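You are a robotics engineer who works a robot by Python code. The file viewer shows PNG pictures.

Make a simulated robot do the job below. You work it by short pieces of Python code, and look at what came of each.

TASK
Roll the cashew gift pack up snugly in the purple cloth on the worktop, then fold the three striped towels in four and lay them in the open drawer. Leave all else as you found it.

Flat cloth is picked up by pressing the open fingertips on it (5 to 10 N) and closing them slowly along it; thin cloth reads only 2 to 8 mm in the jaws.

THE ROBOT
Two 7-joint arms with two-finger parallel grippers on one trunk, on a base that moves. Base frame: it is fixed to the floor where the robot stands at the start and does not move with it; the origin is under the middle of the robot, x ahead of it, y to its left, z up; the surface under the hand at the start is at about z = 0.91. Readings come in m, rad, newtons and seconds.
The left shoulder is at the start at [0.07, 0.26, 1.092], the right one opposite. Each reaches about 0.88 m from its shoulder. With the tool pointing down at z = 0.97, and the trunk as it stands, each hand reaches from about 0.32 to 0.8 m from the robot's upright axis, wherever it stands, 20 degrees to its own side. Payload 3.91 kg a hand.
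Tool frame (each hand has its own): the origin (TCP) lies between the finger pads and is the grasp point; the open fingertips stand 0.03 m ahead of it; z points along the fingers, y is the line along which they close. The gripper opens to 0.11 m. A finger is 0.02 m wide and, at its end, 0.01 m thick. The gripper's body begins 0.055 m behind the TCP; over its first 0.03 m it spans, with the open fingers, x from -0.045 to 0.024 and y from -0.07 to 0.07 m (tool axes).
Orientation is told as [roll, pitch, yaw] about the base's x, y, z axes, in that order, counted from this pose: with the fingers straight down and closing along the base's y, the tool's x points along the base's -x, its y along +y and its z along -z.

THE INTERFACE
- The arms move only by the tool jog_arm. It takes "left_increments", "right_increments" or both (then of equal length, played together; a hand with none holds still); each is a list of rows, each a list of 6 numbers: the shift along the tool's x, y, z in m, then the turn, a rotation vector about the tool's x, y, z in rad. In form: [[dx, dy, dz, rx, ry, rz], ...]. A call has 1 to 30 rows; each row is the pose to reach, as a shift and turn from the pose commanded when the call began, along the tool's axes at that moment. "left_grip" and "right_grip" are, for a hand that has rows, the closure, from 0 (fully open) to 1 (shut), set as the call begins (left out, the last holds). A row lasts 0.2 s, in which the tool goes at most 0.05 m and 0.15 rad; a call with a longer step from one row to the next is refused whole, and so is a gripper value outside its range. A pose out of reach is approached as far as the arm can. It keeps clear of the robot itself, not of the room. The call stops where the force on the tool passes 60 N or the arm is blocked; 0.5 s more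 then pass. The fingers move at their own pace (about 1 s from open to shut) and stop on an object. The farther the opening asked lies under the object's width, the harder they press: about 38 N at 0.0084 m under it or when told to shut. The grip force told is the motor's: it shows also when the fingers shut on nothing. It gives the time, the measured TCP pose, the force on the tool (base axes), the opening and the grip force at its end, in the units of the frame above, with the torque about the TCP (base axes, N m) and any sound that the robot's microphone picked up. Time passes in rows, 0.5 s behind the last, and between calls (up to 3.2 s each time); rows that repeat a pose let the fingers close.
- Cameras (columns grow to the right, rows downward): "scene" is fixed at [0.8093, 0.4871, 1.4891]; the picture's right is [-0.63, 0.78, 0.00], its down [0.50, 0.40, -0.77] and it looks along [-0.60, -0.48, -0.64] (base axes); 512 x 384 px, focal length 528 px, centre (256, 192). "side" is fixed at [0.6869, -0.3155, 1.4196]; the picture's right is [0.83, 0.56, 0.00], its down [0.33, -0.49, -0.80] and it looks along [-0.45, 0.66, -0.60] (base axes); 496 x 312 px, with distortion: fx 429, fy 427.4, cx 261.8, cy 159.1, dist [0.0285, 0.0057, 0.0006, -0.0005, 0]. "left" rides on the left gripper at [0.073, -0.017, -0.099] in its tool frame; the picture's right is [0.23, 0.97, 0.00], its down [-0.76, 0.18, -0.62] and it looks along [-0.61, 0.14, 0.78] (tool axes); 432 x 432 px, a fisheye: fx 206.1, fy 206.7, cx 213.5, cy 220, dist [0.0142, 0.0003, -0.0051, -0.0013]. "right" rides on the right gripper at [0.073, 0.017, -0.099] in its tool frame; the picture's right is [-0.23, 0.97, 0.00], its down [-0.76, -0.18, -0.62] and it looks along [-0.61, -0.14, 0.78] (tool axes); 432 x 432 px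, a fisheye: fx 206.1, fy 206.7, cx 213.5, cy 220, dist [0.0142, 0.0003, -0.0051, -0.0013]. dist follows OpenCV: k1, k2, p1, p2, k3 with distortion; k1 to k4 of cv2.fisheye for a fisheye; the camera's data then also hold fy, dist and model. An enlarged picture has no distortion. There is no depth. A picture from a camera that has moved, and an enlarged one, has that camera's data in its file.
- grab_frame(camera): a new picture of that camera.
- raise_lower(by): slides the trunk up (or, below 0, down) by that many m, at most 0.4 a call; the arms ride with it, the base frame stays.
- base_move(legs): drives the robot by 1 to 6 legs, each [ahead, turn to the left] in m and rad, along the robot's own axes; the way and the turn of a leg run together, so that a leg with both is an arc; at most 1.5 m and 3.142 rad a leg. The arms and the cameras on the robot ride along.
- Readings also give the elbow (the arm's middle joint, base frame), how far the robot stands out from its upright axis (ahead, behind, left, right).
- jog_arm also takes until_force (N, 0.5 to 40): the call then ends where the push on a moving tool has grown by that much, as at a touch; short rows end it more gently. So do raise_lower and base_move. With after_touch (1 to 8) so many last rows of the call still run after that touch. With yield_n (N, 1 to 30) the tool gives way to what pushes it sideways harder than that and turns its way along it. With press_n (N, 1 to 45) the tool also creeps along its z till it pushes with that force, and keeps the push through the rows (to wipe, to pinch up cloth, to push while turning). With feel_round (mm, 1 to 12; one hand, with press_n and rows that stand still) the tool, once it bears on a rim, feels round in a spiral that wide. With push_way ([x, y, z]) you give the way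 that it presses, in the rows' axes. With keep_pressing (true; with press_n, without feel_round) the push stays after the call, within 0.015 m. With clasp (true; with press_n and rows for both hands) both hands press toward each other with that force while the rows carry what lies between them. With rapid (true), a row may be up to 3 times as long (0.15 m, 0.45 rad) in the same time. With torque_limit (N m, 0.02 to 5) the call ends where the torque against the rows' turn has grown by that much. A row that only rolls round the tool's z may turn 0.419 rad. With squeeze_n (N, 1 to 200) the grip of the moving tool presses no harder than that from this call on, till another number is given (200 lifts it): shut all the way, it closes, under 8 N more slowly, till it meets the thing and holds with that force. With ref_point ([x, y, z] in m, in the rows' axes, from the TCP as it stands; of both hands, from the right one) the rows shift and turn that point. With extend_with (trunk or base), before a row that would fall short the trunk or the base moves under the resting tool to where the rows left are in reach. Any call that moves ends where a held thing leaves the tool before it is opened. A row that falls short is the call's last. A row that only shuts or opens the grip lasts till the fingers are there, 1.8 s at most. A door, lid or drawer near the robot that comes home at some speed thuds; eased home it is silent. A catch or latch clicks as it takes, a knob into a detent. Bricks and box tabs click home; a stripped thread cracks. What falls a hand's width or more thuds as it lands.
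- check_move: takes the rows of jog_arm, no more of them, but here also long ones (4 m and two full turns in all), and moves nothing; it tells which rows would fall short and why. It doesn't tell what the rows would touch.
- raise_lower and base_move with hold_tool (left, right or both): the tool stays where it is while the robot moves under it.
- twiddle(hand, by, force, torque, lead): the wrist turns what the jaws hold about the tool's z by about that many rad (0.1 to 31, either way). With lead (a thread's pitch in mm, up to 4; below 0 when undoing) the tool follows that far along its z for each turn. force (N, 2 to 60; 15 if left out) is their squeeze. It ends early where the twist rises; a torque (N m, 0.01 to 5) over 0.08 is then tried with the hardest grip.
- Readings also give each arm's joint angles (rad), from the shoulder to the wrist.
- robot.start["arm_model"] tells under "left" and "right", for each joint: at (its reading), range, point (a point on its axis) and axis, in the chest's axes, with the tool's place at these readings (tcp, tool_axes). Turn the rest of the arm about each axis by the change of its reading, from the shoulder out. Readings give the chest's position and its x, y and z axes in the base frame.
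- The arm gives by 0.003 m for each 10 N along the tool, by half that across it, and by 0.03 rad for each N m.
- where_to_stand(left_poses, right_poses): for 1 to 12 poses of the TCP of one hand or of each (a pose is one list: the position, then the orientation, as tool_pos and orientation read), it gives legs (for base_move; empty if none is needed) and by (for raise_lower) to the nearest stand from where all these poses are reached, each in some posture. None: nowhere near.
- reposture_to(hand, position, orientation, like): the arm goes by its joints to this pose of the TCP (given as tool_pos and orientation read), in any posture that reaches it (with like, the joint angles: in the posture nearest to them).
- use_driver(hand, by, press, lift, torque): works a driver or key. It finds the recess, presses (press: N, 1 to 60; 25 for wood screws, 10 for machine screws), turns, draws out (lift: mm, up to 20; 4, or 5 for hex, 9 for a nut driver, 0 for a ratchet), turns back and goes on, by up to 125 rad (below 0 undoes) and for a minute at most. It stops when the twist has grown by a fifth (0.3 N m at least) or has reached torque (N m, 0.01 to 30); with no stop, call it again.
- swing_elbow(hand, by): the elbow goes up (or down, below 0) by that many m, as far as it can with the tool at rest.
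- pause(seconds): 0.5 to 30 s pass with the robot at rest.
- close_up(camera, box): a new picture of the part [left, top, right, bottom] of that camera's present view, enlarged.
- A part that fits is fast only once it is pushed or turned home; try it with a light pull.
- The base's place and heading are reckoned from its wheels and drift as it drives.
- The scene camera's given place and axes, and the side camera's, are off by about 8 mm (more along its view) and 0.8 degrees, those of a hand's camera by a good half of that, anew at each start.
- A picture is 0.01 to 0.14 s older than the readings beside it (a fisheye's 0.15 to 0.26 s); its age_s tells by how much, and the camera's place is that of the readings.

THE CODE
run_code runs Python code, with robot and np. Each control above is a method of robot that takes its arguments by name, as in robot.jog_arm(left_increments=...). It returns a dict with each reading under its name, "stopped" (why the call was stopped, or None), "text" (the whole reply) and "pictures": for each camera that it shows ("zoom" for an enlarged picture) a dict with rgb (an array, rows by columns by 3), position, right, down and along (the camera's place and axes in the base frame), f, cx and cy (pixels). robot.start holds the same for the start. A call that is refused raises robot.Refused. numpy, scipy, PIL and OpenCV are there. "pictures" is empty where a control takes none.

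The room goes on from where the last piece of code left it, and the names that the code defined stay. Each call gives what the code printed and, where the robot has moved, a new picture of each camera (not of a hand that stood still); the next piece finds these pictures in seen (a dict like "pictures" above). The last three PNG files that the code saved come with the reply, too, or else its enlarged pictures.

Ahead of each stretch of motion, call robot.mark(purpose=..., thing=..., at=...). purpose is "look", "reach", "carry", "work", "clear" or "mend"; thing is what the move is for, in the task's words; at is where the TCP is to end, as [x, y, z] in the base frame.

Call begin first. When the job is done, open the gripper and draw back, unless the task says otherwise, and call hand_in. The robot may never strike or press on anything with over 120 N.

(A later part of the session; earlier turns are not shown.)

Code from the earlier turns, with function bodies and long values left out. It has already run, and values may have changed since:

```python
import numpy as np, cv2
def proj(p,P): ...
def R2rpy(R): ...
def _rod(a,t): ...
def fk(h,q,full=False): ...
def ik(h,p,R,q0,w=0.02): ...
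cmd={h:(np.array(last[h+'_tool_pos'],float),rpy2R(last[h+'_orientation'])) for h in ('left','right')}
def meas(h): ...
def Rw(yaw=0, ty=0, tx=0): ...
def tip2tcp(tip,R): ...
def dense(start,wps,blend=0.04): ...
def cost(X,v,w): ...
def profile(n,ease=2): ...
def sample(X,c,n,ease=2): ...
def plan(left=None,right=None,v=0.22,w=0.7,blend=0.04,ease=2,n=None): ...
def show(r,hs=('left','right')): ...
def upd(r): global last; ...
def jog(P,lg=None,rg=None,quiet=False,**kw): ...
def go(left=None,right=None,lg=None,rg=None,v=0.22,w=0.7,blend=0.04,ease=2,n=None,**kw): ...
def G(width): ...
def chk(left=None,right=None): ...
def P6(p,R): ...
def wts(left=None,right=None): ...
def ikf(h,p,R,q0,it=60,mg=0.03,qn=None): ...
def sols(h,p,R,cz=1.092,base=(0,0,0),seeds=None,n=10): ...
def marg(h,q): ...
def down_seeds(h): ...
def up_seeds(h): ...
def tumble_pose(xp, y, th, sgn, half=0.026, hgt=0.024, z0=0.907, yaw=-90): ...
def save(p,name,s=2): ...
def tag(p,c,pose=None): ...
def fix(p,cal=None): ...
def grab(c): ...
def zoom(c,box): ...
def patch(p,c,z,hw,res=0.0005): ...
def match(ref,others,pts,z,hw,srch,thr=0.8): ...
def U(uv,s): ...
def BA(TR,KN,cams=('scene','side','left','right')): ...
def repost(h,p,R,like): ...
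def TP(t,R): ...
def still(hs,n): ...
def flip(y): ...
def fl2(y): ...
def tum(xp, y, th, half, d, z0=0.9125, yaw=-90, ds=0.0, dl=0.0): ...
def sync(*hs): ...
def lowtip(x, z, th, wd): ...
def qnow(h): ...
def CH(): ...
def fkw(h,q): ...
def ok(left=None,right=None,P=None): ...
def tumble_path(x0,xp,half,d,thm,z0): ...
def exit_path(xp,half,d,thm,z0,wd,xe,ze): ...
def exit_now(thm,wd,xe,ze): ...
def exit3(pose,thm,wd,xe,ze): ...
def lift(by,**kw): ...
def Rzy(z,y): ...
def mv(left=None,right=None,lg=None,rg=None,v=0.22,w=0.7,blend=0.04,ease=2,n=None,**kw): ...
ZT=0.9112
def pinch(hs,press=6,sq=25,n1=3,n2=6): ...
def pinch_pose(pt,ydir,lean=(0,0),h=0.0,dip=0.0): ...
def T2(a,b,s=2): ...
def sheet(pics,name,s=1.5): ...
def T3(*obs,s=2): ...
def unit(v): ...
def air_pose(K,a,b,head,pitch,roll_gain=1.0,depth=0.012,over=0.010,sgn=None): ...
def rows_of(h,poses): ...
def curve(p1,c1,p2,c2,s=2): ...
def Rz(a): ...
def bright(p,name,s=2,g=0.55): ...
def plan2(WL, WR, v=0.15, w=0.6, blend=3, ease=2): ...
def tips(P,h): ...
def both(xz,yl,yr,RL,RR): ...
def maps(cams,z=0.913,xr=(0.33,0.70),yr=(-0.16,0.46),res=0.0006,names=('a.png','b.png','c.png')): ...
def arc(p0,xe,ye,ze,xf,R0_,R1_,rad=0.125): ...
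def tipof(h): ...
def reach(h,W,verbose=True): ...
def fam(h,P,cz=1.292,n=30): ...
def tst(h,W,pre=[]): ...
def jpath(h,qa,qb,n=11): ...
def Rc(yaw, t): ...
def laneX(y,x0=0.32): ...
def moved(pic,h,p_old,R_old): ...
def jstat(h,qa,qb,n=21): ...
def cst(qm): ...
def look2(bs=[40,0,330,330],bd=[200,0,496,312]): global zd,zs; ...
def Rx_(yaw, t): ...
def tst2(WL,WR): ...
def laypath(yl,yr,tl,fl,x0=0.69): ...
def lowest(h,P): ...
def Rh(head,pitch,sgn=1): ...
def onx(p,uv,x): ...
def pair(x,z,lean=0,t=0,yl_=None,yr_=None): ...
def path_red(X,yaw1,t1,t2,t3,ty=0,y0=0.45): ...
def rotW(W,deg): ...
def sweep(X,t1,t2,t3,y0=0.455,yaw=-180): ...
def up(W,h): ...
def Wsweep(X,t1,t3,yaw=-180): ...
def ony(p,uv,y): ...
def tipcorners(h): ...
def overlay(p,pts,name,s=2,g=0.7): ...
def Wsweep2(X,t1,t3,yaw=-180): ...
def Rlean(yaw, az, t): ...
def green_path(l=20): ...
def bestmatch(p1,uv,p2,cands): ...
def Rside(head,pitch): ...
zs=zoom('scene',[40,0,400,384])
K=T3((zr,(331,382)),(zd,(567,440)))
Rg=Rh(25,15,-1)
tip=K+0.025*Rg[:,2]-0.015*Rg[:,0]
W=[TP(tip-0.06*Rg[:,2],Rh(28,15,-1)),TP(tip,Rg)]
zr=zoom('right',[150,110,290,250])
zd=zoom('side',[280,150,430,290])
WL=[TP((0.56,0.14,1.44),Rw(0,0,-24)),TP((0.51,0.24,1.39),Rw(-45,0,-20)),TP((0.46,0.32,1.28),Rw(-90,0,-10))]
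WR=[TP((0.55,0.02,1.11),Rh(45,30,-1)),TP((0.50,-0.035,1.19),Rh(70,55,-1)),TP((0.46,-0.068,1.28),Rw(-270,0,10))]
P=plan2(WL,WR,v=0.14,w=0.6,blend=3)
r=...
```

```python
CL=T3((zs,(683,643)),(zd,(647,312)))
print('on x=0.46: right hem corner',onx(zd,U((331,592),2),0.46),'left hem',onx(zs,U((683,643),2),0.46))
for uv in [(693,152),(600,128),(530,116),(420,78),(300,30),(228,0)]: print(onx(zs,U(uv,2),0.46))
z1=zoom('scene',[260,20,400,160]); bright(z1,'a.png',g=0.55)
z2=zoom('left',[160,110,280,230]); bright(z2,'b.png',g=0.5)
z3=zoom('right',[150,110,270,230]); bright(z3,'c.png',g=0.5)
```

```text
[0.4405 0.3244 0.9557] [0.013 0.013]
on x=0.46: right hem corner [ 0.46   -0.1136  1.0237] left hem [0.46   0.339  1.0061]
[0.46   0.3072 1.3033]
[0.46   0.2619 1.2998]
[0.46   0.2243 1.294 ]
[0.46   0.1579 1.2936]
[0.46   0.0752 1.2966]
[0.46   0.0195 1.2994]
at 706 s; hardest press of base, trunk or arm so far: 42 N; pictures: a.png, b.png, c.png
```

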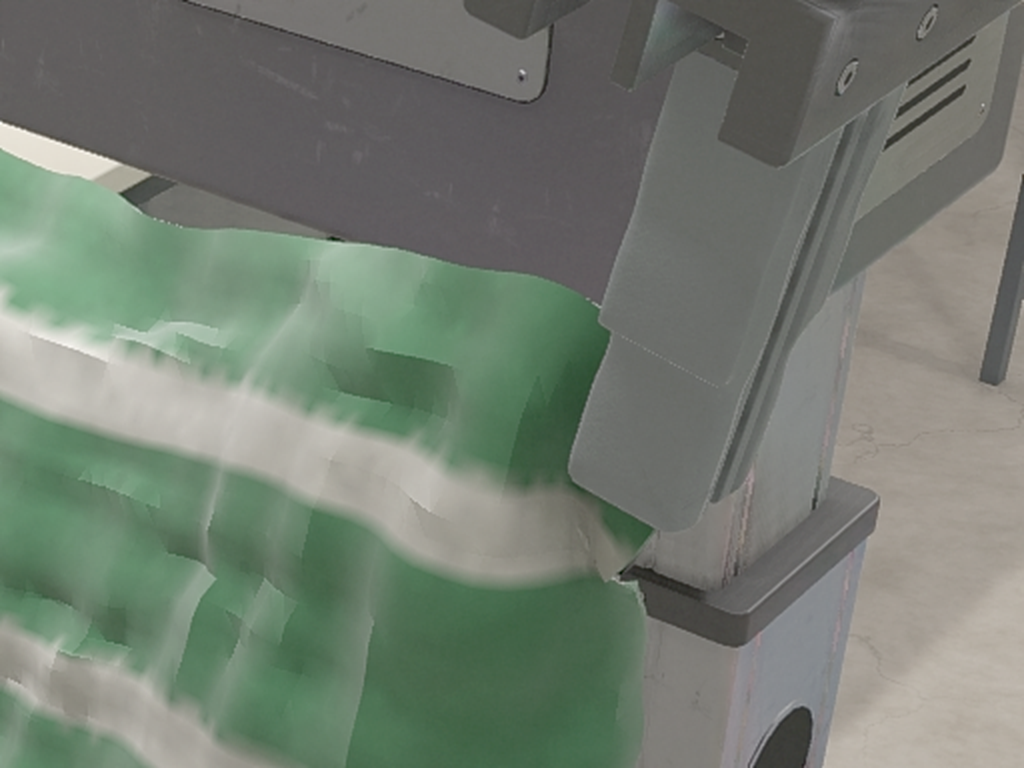

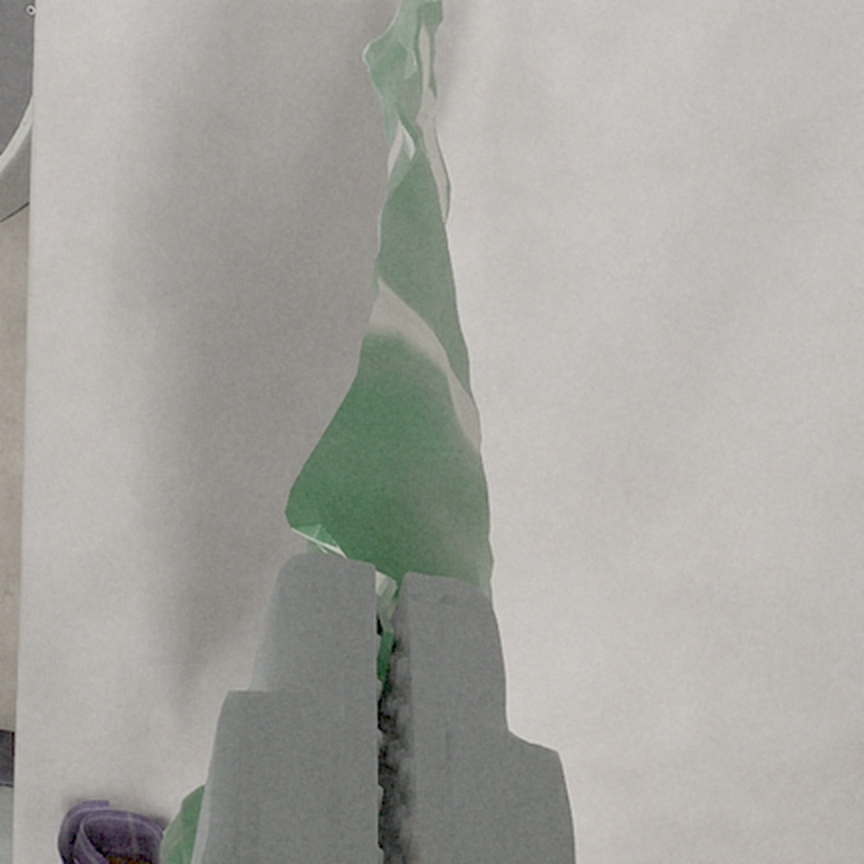

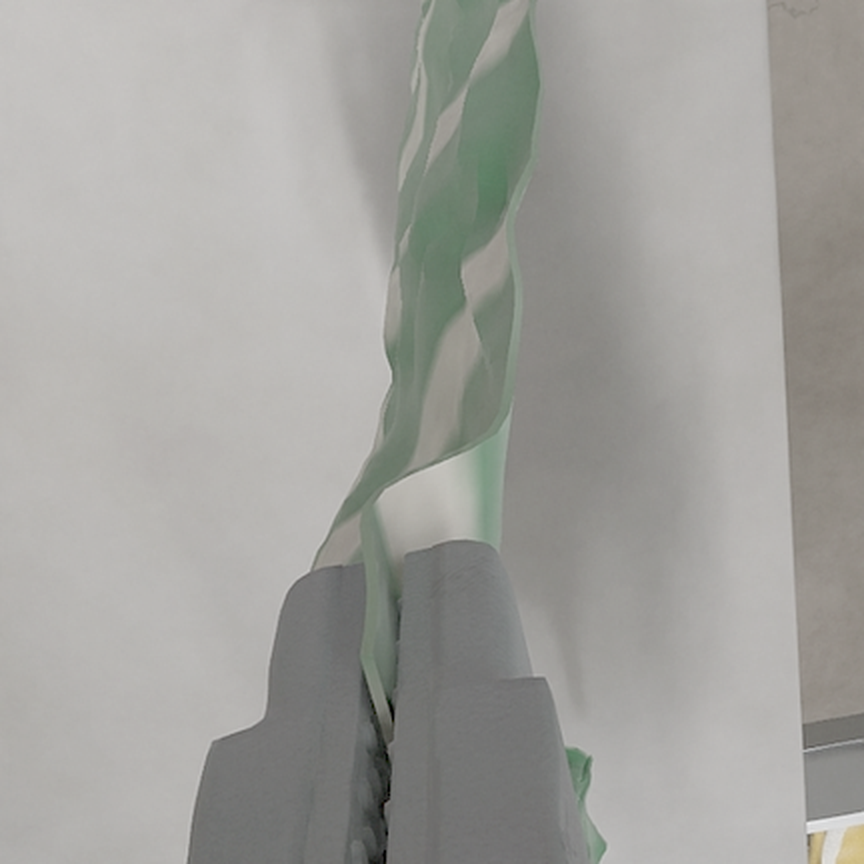

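```python
yl,yr=0.345,-0.077
pts=[(0.308,1.26,-5.6,4),(0.303,1.15,-8,3),(0.42,1.135,-8,2),(0.50,1.10,-5.6,2),(0.58,1.065,-5,2),(0.655,1.045,0,2)]
WL=[pair(*p)[0] for p in pts]; WR=[pair(*p)[1] for p in pts]
P=plan2(WL,WR,v=0.14,w=0.6,blend=2)
if ok(P=P):
    robot.mark(purpose='work',thing='green striped towel (lay it flat)',at=list(map(float,WL[-1][0])))
    r=jog(P); print('lean' in r['text'])
    M=maps(['left','right','side'],z=0.913,xr=(0.33,0.72),yr=(-0.16,0.42),res=0.0006)
```

```text
left [0.6547 0.3468 1.0742] [ -0.2  -2.1 -90. ] F [0.2, -0.2, 0.3] w 0.0019 g 38.0 q [1.902, 0.403, -2.313, 1.045, -1.157, 0.592, 0.648]
right [ 0.6549 -0.0777  1.0747] [ 0.2 -2.  90.1] F [-0.4, -0.2, 0.1] w 0.0019 g 37.8 q [1.871, -0.073, -2.264, 0.937, -1.103, 0.675, 1.077]
t 712.0 stopped None
False
at 712 s; hardest press of base, trunk or arm so far: 42 N; pictures: scene, right, left, side, a.png, b.png, c.png
```

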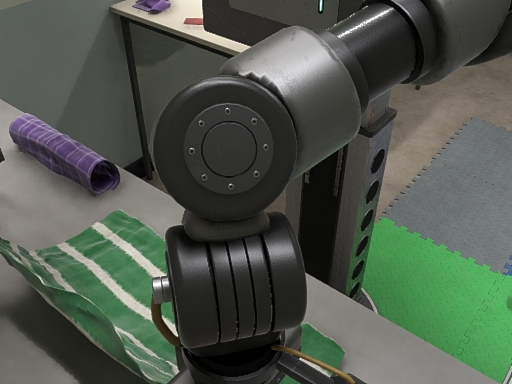

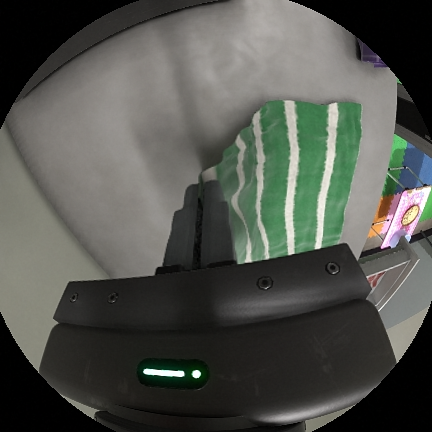

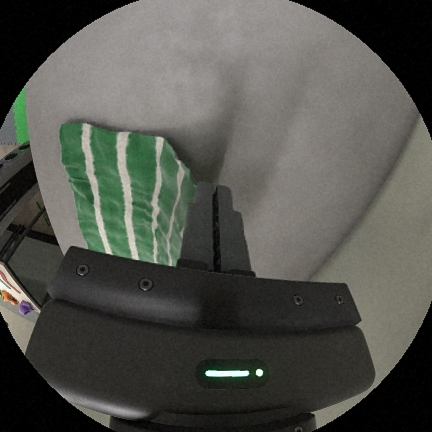

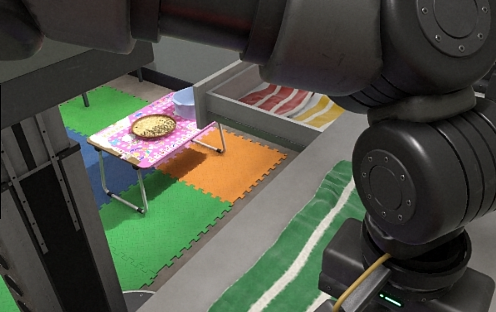

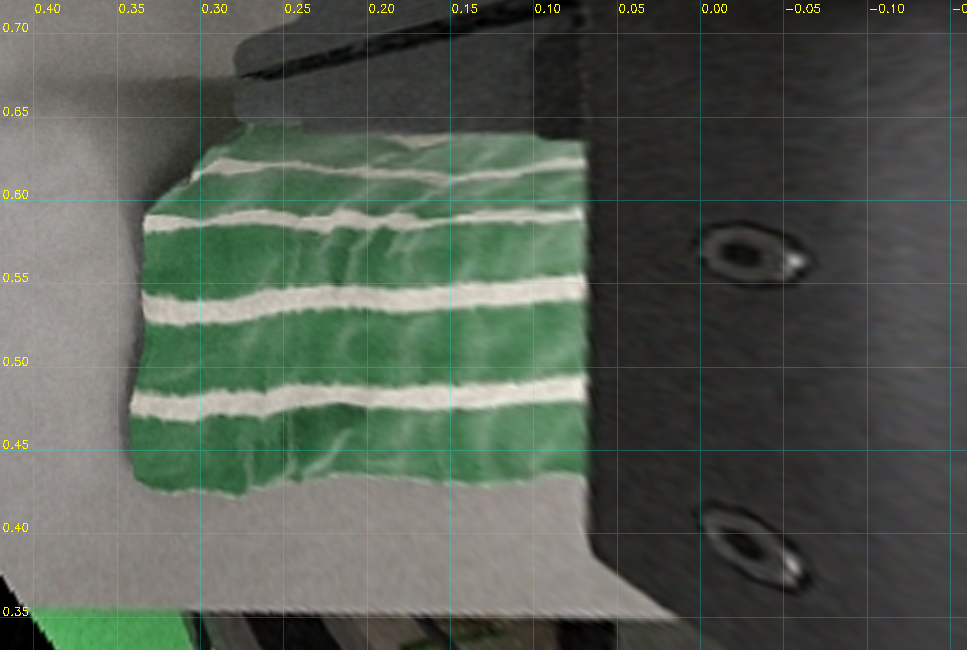

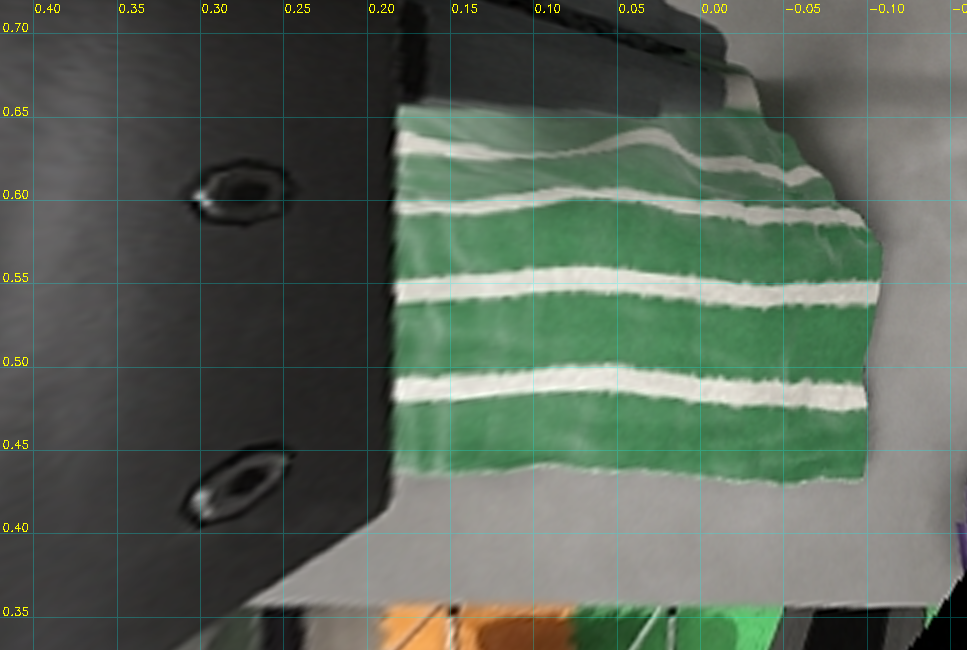

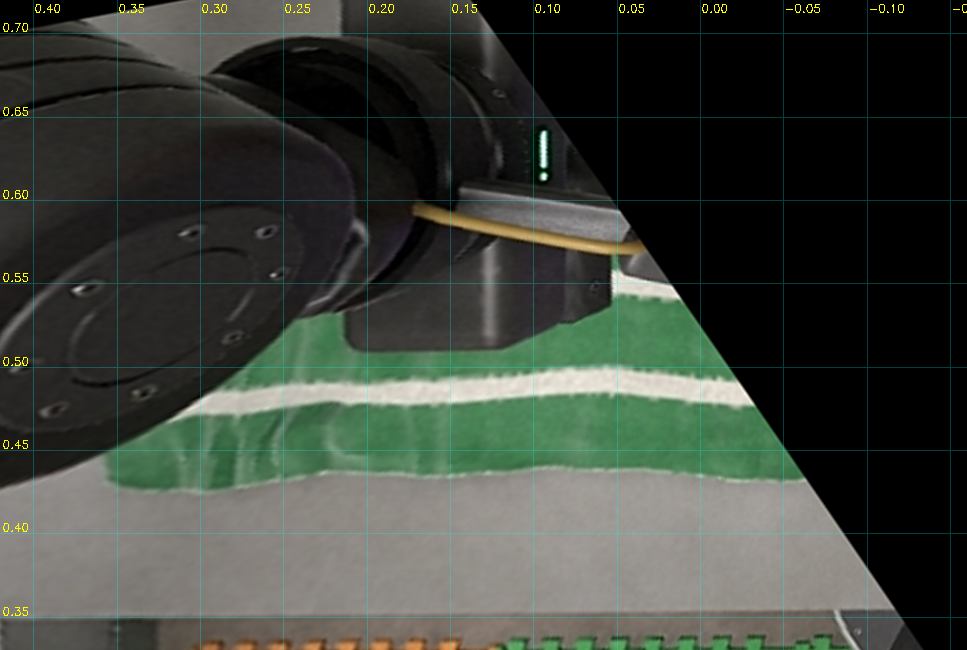

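```python
yl,yr=0.339,-0.083
pts=[(0.605,1.043,8),(0.55,1.03,20),(0.506,0.998,26),(0.475,0.957,30),(0.462,0.931,32)]
WL=[TP((x-(0.002 if i==4 else 0),yl,z),Rw(-90,-l,0)) for i,(x,z,l) in enumerate(pts)]
WR=[TP((x+(0.002 if i==4 else 0),yr,z),Rw(-270,-l,0)) for i,(x,z,l) in enumerate(pts)]
P=plan2(WL,WR,v=0.10,w=0.5,blend=2)
print(lowest('left',WL[-1]),lowest('right',WR[-1]))
if ok(P=P):
    robot.mark(purpose='work',thing='green striped towel (first fold)',at=list(map(float,WL[-1][0])))
    r=jog(P); print('lean' in r['text'])
    z2=zoom('left',[100,60,330,290]); bright(z2,'b.png',g=0.6)
    z3=zoom('right',[100,60,330,290]); bright(z3,'c.png',g=0.6)
```

```text
[0.356 0.294 0.966] [ 0.36  -0.038  0.966]
left [0.4435 0.3393 0.9561] [ 31.9  -0.1 -89.7] F [0.4, 0.5, -0.1] w 0.0019 g 38.1 q [1.627, 1.0, -2.15, 2.332, -0.89, -0.852, 1.1]
right [ 0.4474 -0.0827  0.9562] [-32.    0.1  90.1] F [-0.2, 0.0, 0.2] w 0.0019 g 38.2 q [1.745, -0.091, -2.26, 2.185, -1.253, -0.679, 2.304]
t 716.0 stopped None
False
at 716 s; hardest press of base, trunk or arm so far: 42 N; pictures: scene, right, left, side, b.png, c.png
```

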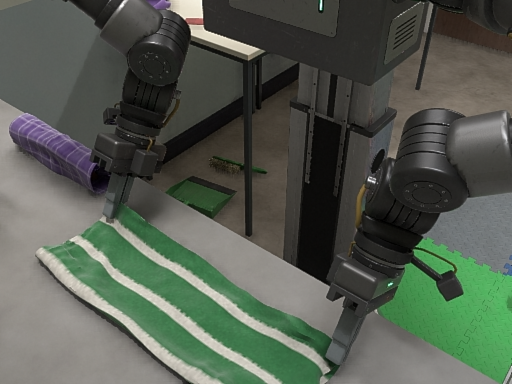

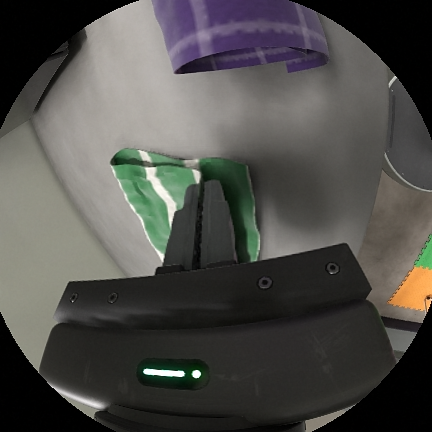

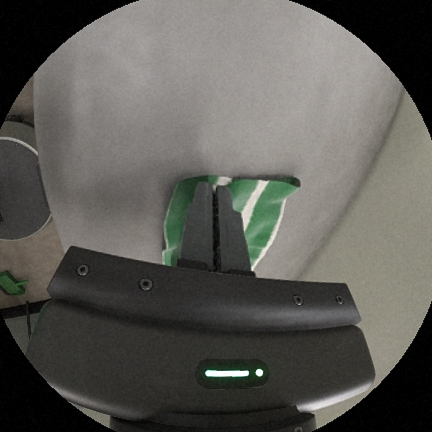

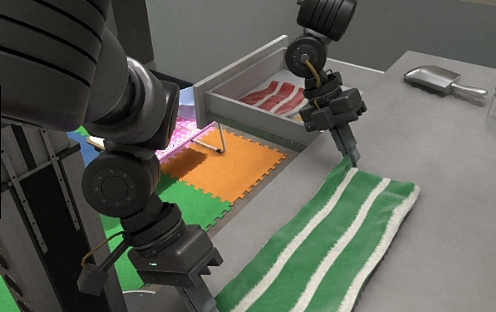

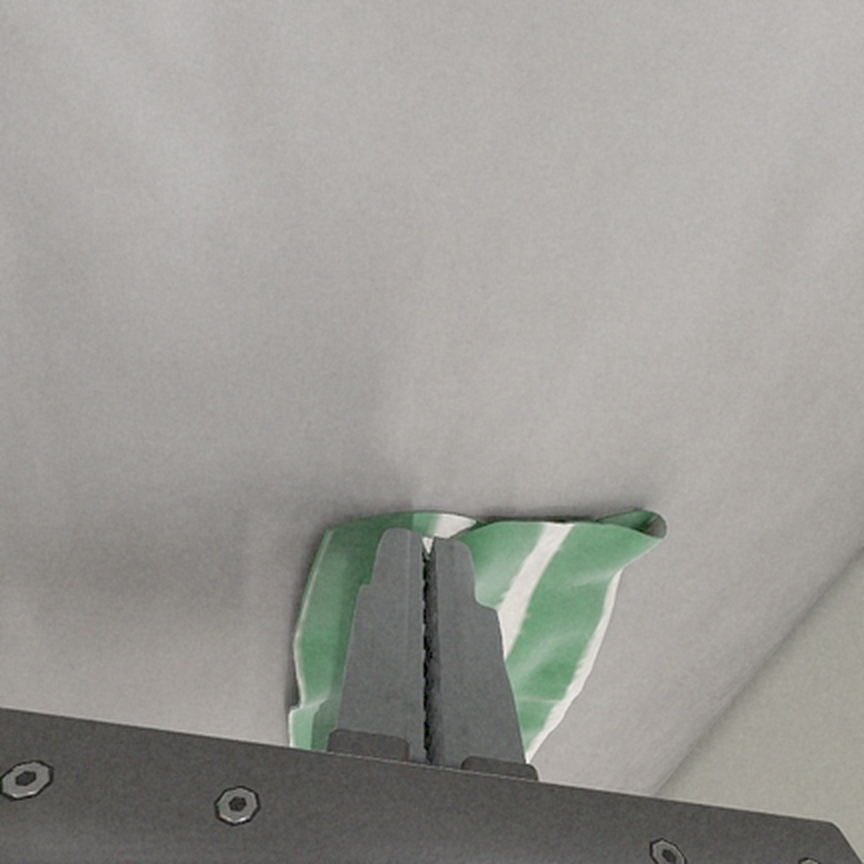

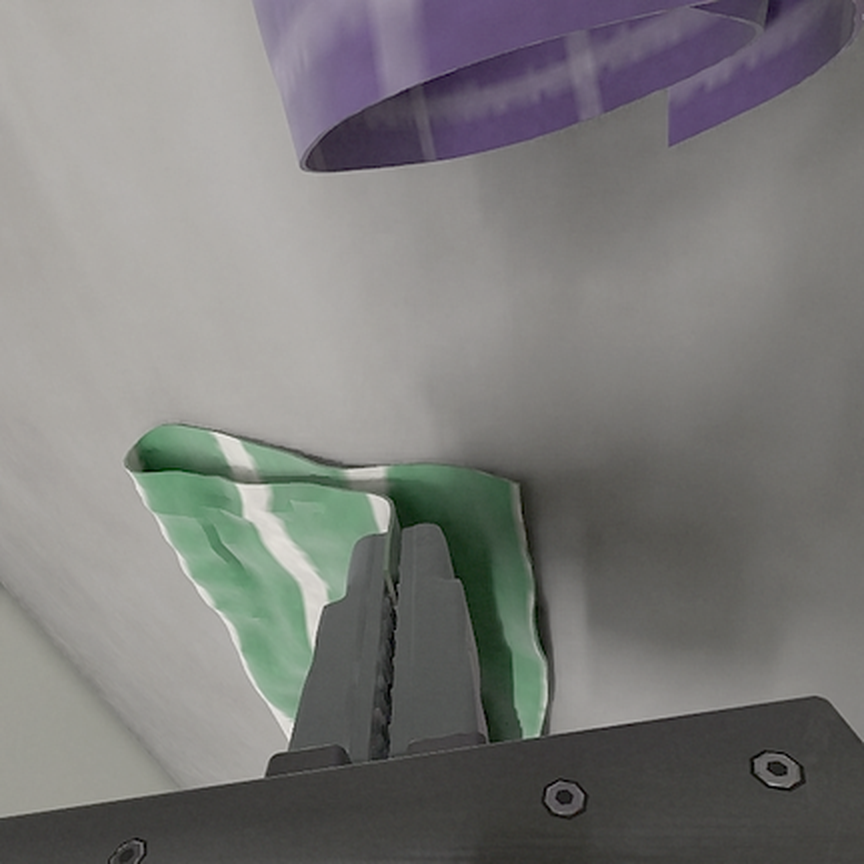

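```python
tl,tr=tipof('left'),tipof('right'); RL,RR=cmd['left'][1],cmd['right'][1]
robot.mark(purpose='clear',thing='green striped towel (first fold done)',at=list(map(float,tl+[0,0.02,0.04])))
P1=plan2([TP(tl+[0,0.02,0.003],RL),TP(tl+[-0.005,0.028,0.038],RL)],[TP(tr+[0,-0.02,0.003],RR),TP(tr+[-0.005,-0.028,0.038],RR)],v=0.06,w=0.5,blend=1)
P1={h:[cmd[h]]*2+P1[h] for h in P1}
if ok(P=P1):
    r=jog(P1,lg=G(0.024),rg=G(0.024))
    WL=[TP((0.47,0.32,1.03),Rw(-115,-15)),TP((0.495,0.22,1.04),Rw(-150,-6)),TP((0.52,0.124,1.02),Rw(-180))]
    WR=[TP((0.44,-0.125,1.04),Rw(-262,-18)),TP((0.40,-0.22,1.09),Rw(-248,-6)),TP((0.36,-0.33,1.10),Rw(-235))]
    P=plan2(WL,WR,v=0.2,w=0.7,blend=2)
    if ok(P=P):
        robot.mark(purpose='reach',thing='green striped towel (middle of the strip)',at=list(map(float,WL[-1][0])))
        r=jog(P,lg=G(0.10)); print('lean' in r['text'])
        M=maps(['left','side','scene'],z=0.916,xr=(0.36,0.68),yr=(-0.16,0.42),res=0.0006)
```

```text
left [0.4388 0.367  0.9944] [ 31.8  -0.1 -89.7] F [0.4, 0.5, 0.0] w 0.0238 g 0.1 q [1.749, 1.121, -2.122, 2.388, -0.983, -0.735, 1.082]
right [ 0.4422 -0.1107  0.994 ] [-32.    0.1  90.1] F [-0.1, -0.2, 0.1] w 0.024 g 0.0 q [1.855, -0.031, -2.248, 2.325, -1.255, -0.649, 2.347]
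t 718.7 stopped None
left [0.5199 0.1236 1.05  ] [  0.   -0.1 180. ] F [0.6, -0.2, -0.1] w 0.1003 g 0.1 q [1.902, 0.243, -2.032, 1.744, -1.145, 0.257, -0.096]
right [ 0.3596 -0.3298  1.1303] [  0.1  -0.2 125.1] F [0.0, -0.2, 0.0] w 0.024 g 0.0 q [2.339, 0.918, -2.157, 2.482, -1.255, 0.316, 0.871]
t 722.4 stopped None
False
at 722 s; hardest press of base, trunk or arm so far: 42 N; pictures: scene, right, left, side, a.png, b.png, c.png
```

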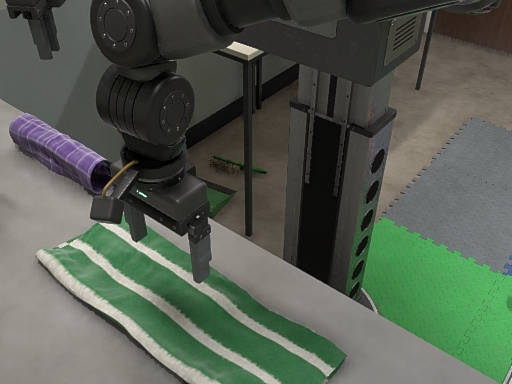

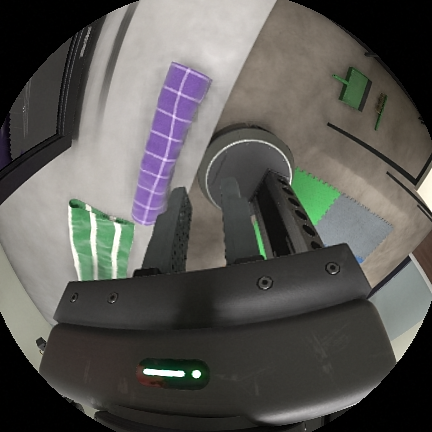

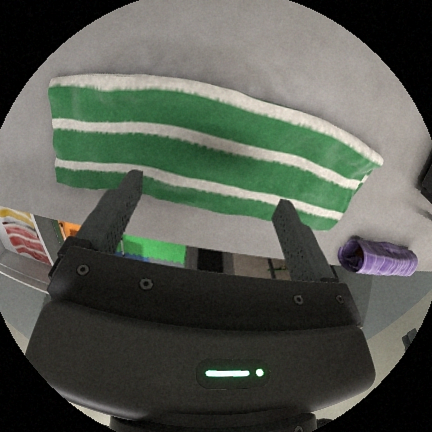

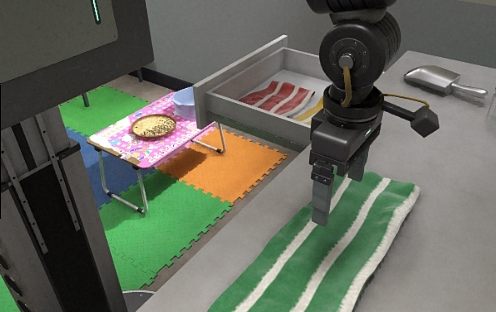

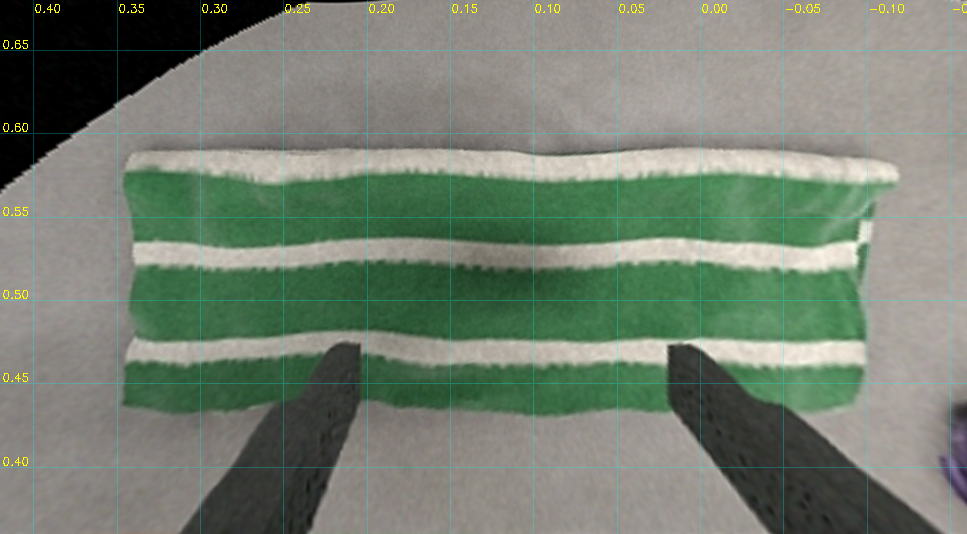

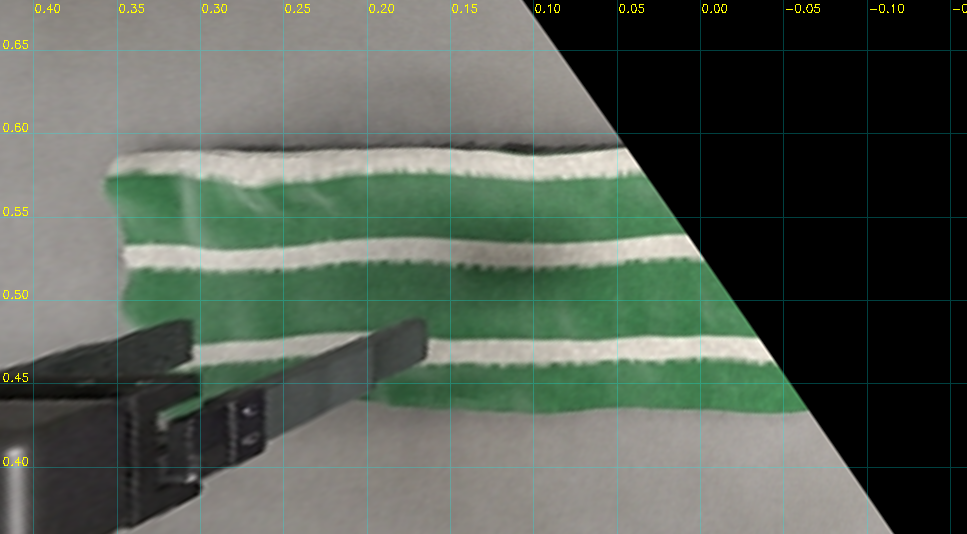

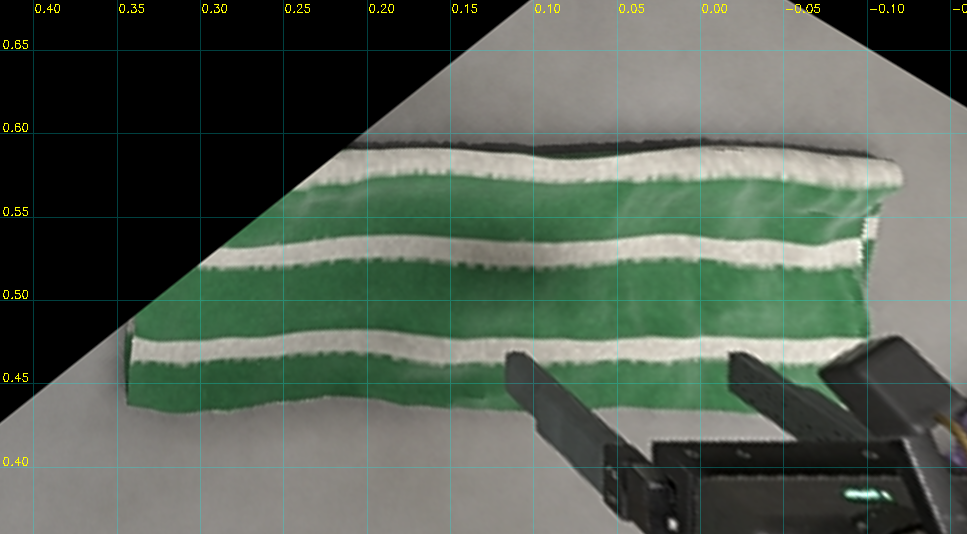

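```python
W=[TP((0.518,0.123,ZT+0.006),Rw(-180))]
robot.mark(purpose='reach',thing='green striped towel (middle of the strip)',at=list(map(float,W[-1][0])))
r=mv(left=W,v=0.12)
r=pinch('left',press=8,sq=30)
z2=zoom('left',[110,70,320,280]); bright(z2,'a.png',g=0.6)
zs=zoom('scene',[60,200,330,384]); bright(zs,'b.png',g=0.7)
zd=zoom('side',[220,150,440,312]); bright(zd,'c.png',g=0.7)
```

```text
left [0.5178 0.1225 0.9474] [   0.    -0.1 -179.9] F [0.5, -0.6, 0.3] w 0.1003 g 0.1 q [1.712, 0.208, -2.121, 1.663, -1.042, 0.093, -0.133]
t 724.2 stopped None
pressed [[1.5, 0.1, 5.8]] [0.9416]
left [0.5176 0.1221 0.9418] [   0.1    0.4 -179.9] F [0.8, -0.4, 8.1] w 0.0041 g 37.6 q [1.698, 0.208, -2.121, 1.662, -1.037, 0.073, -0.134]
t 729.3 stopped None
at 729 s; hardest press of base, trunk or arm so far: 42 N; pictures: scene, left, side, a.png, b.png, c.png
```

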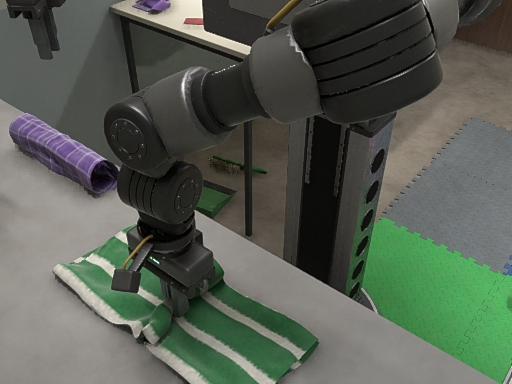

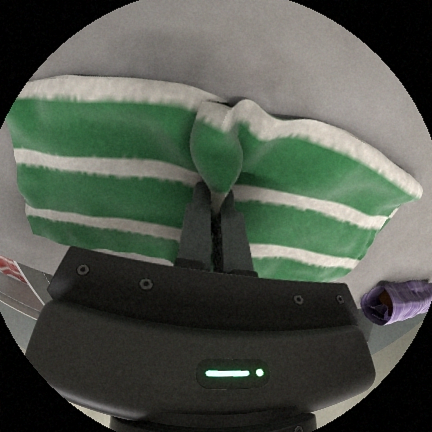

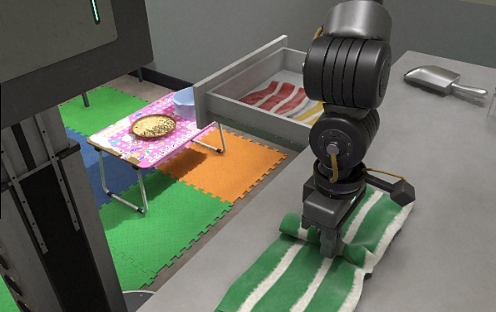

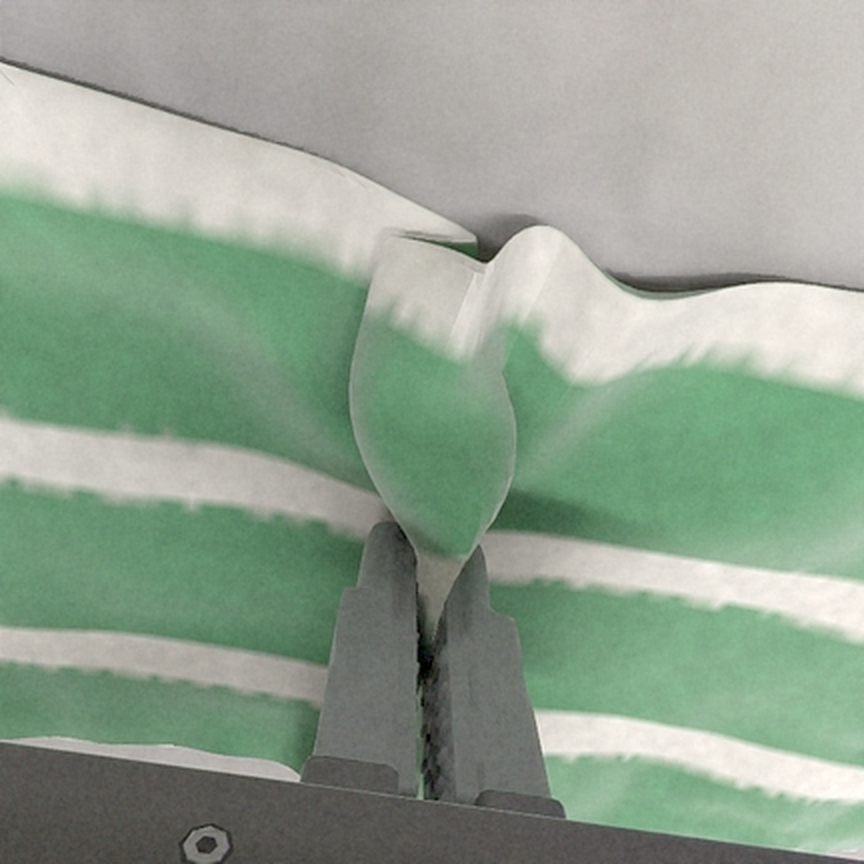

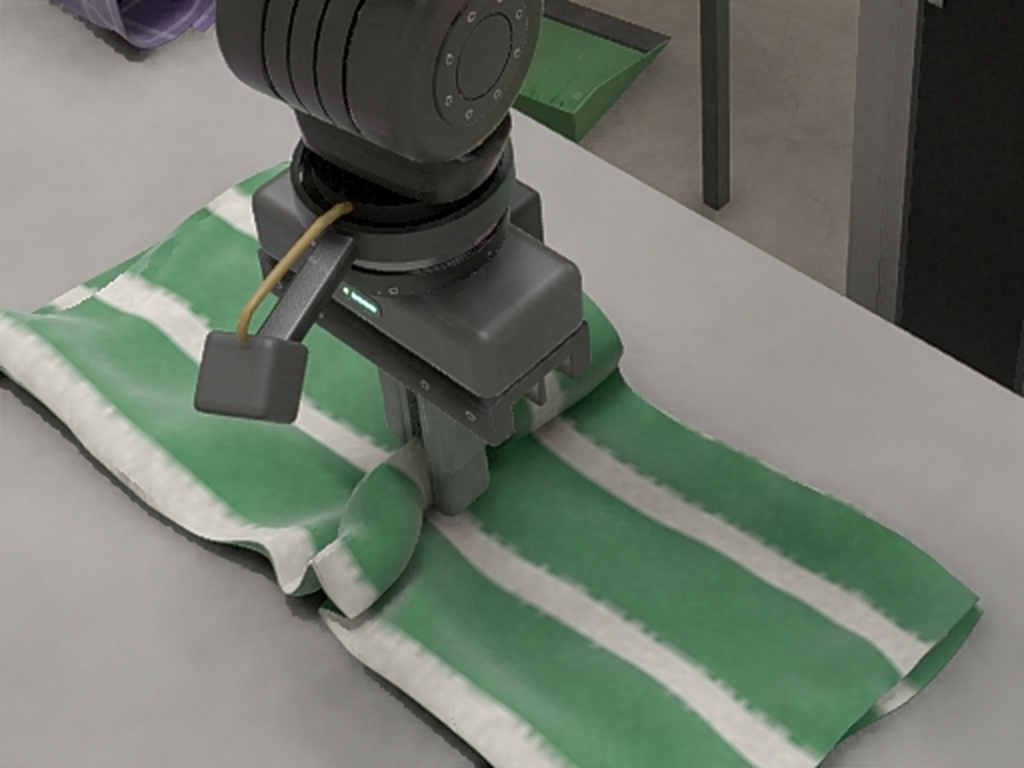

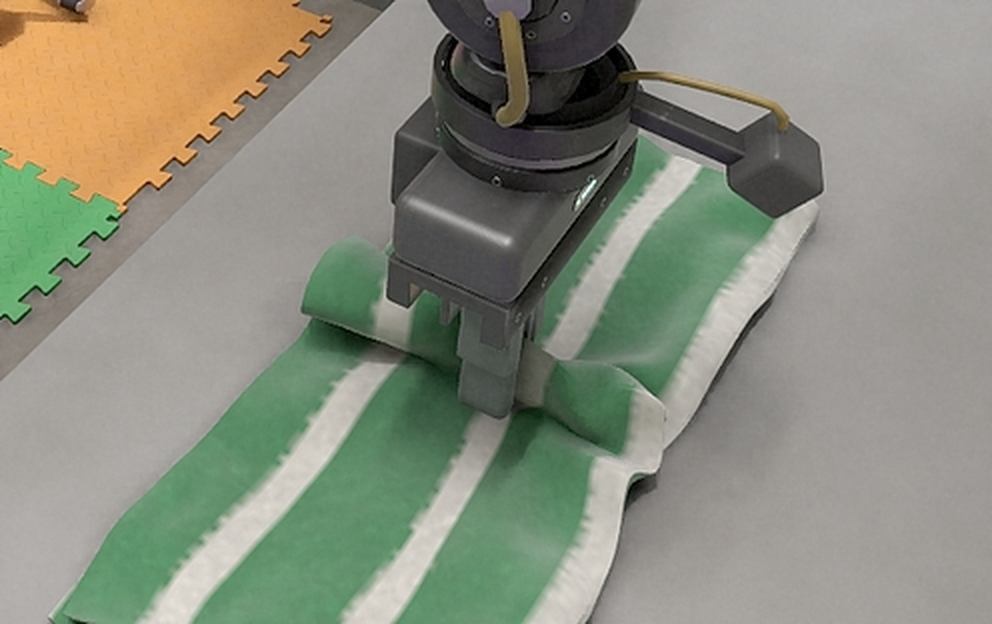

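```python
W=[TP((0.518,0.123,1.14),Rw(-180))]
robot.mark(purpose='work',thing='green striped towel (second fold)',at=list(map(float,W[-1][0])))
r=mv(left=W,v=0.10)
zs=zoom('scene',[40,90,330,384]); bright(zs,'b.png',g=0.7)
zd=zoom('side',[220,60,440,312]); bright(zd,'c.png',g=0.7)
z2=zoom('left',[110,70,320,280]); bright(z2,'a.png',g=0.6)
```

```text
left [0.5205 0.1235 1.1665] [  0.   -0.4 179.9] F [0.8, -0.5, -0.8] w 0.0041 g 38.0 q [2.149, 0.237, -2.016, 1.721, -1.194, 0.517, -0.124]
t 732.6 stopped None
at 733 s; hardest press of base, trunk or arm so far: 42 N; pictures: scene, left, side, b.png, c.png, a.png
```

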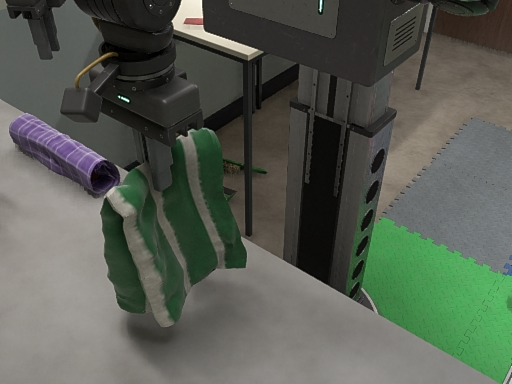

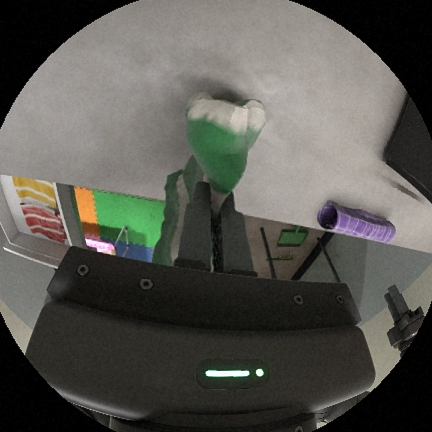

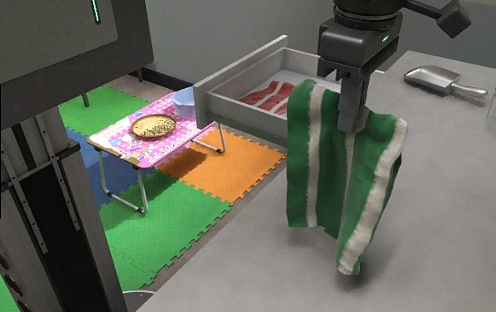

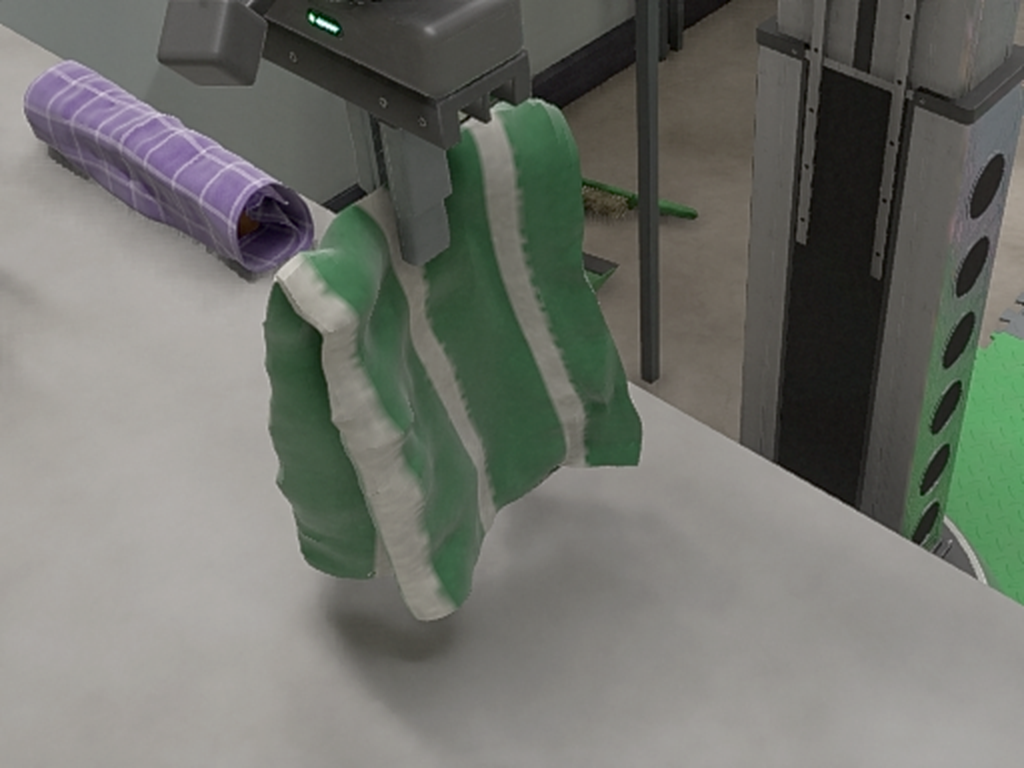

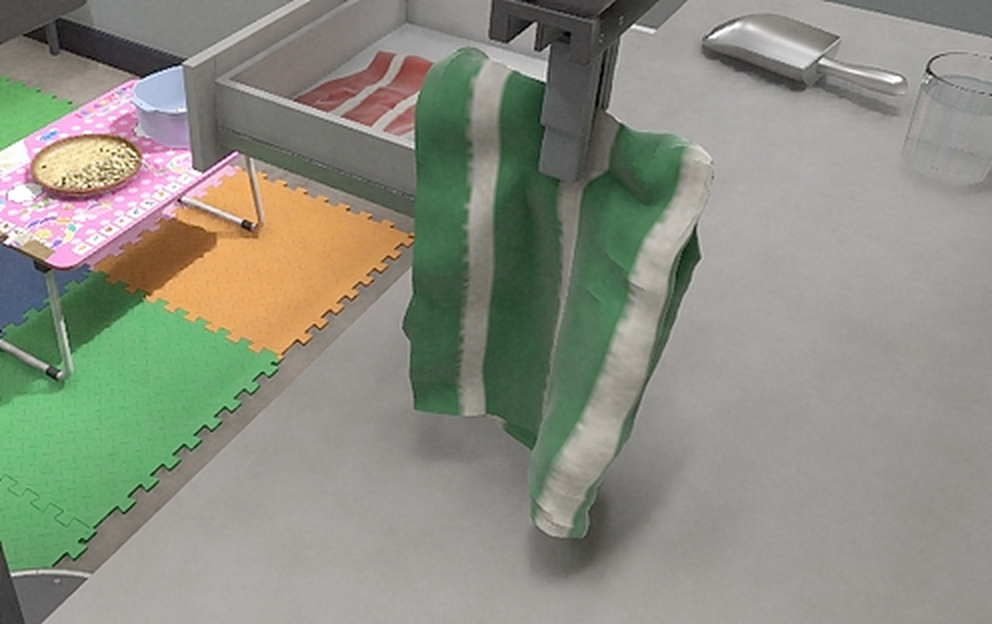

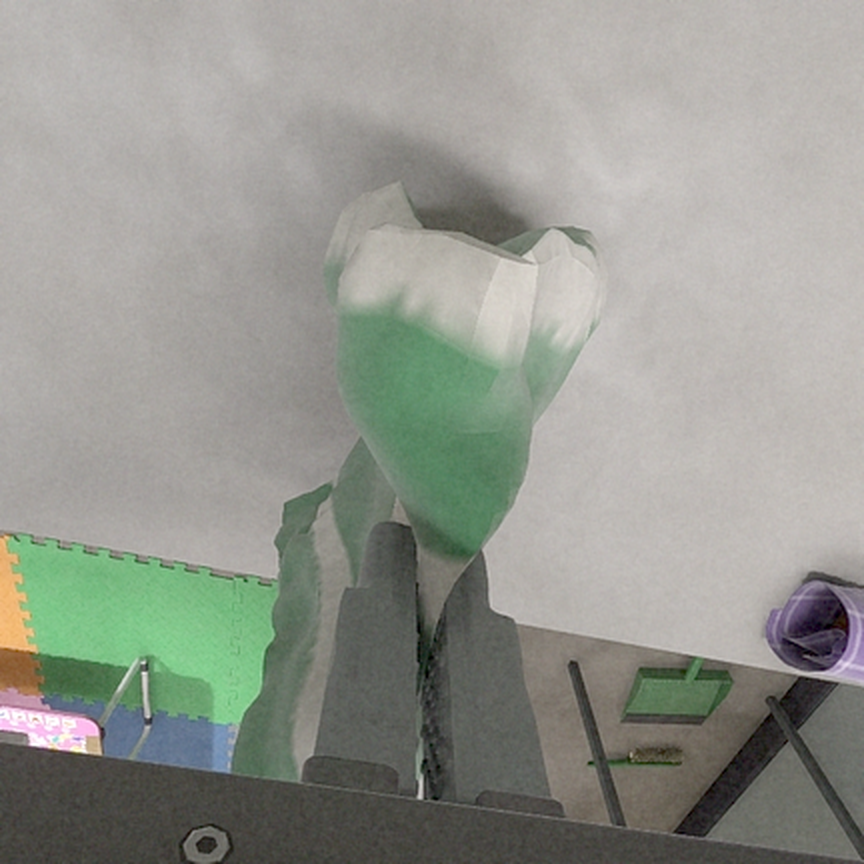

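```python
zr=grab('right'); print(proj(zr,np.array([[0.518,0.123,1.14],[0.518,0.123,0.95]])))
c=proj(zr,np.array([0.518,0.123,1.05])); zr=zoom('right',[c[0]-50,c[1]-50,c[0]+50,c[1]+50]); bright(zr,'a.png',g=0.6)
zs=zoom('scene',[80,180,280,340]); bright(zs,'b.png',g=0.6)
zd=zoom('side',[260,150,420,290]); bright(zd,'c.png',g=0.6)
```

```text
[[ 73.4055 347.2202]
 [ 95.6346 283.32  ]]
at 735 s; hardest press of base, trunk or arm so far: 42 N; pictures: a.png, b.png, c.png
```

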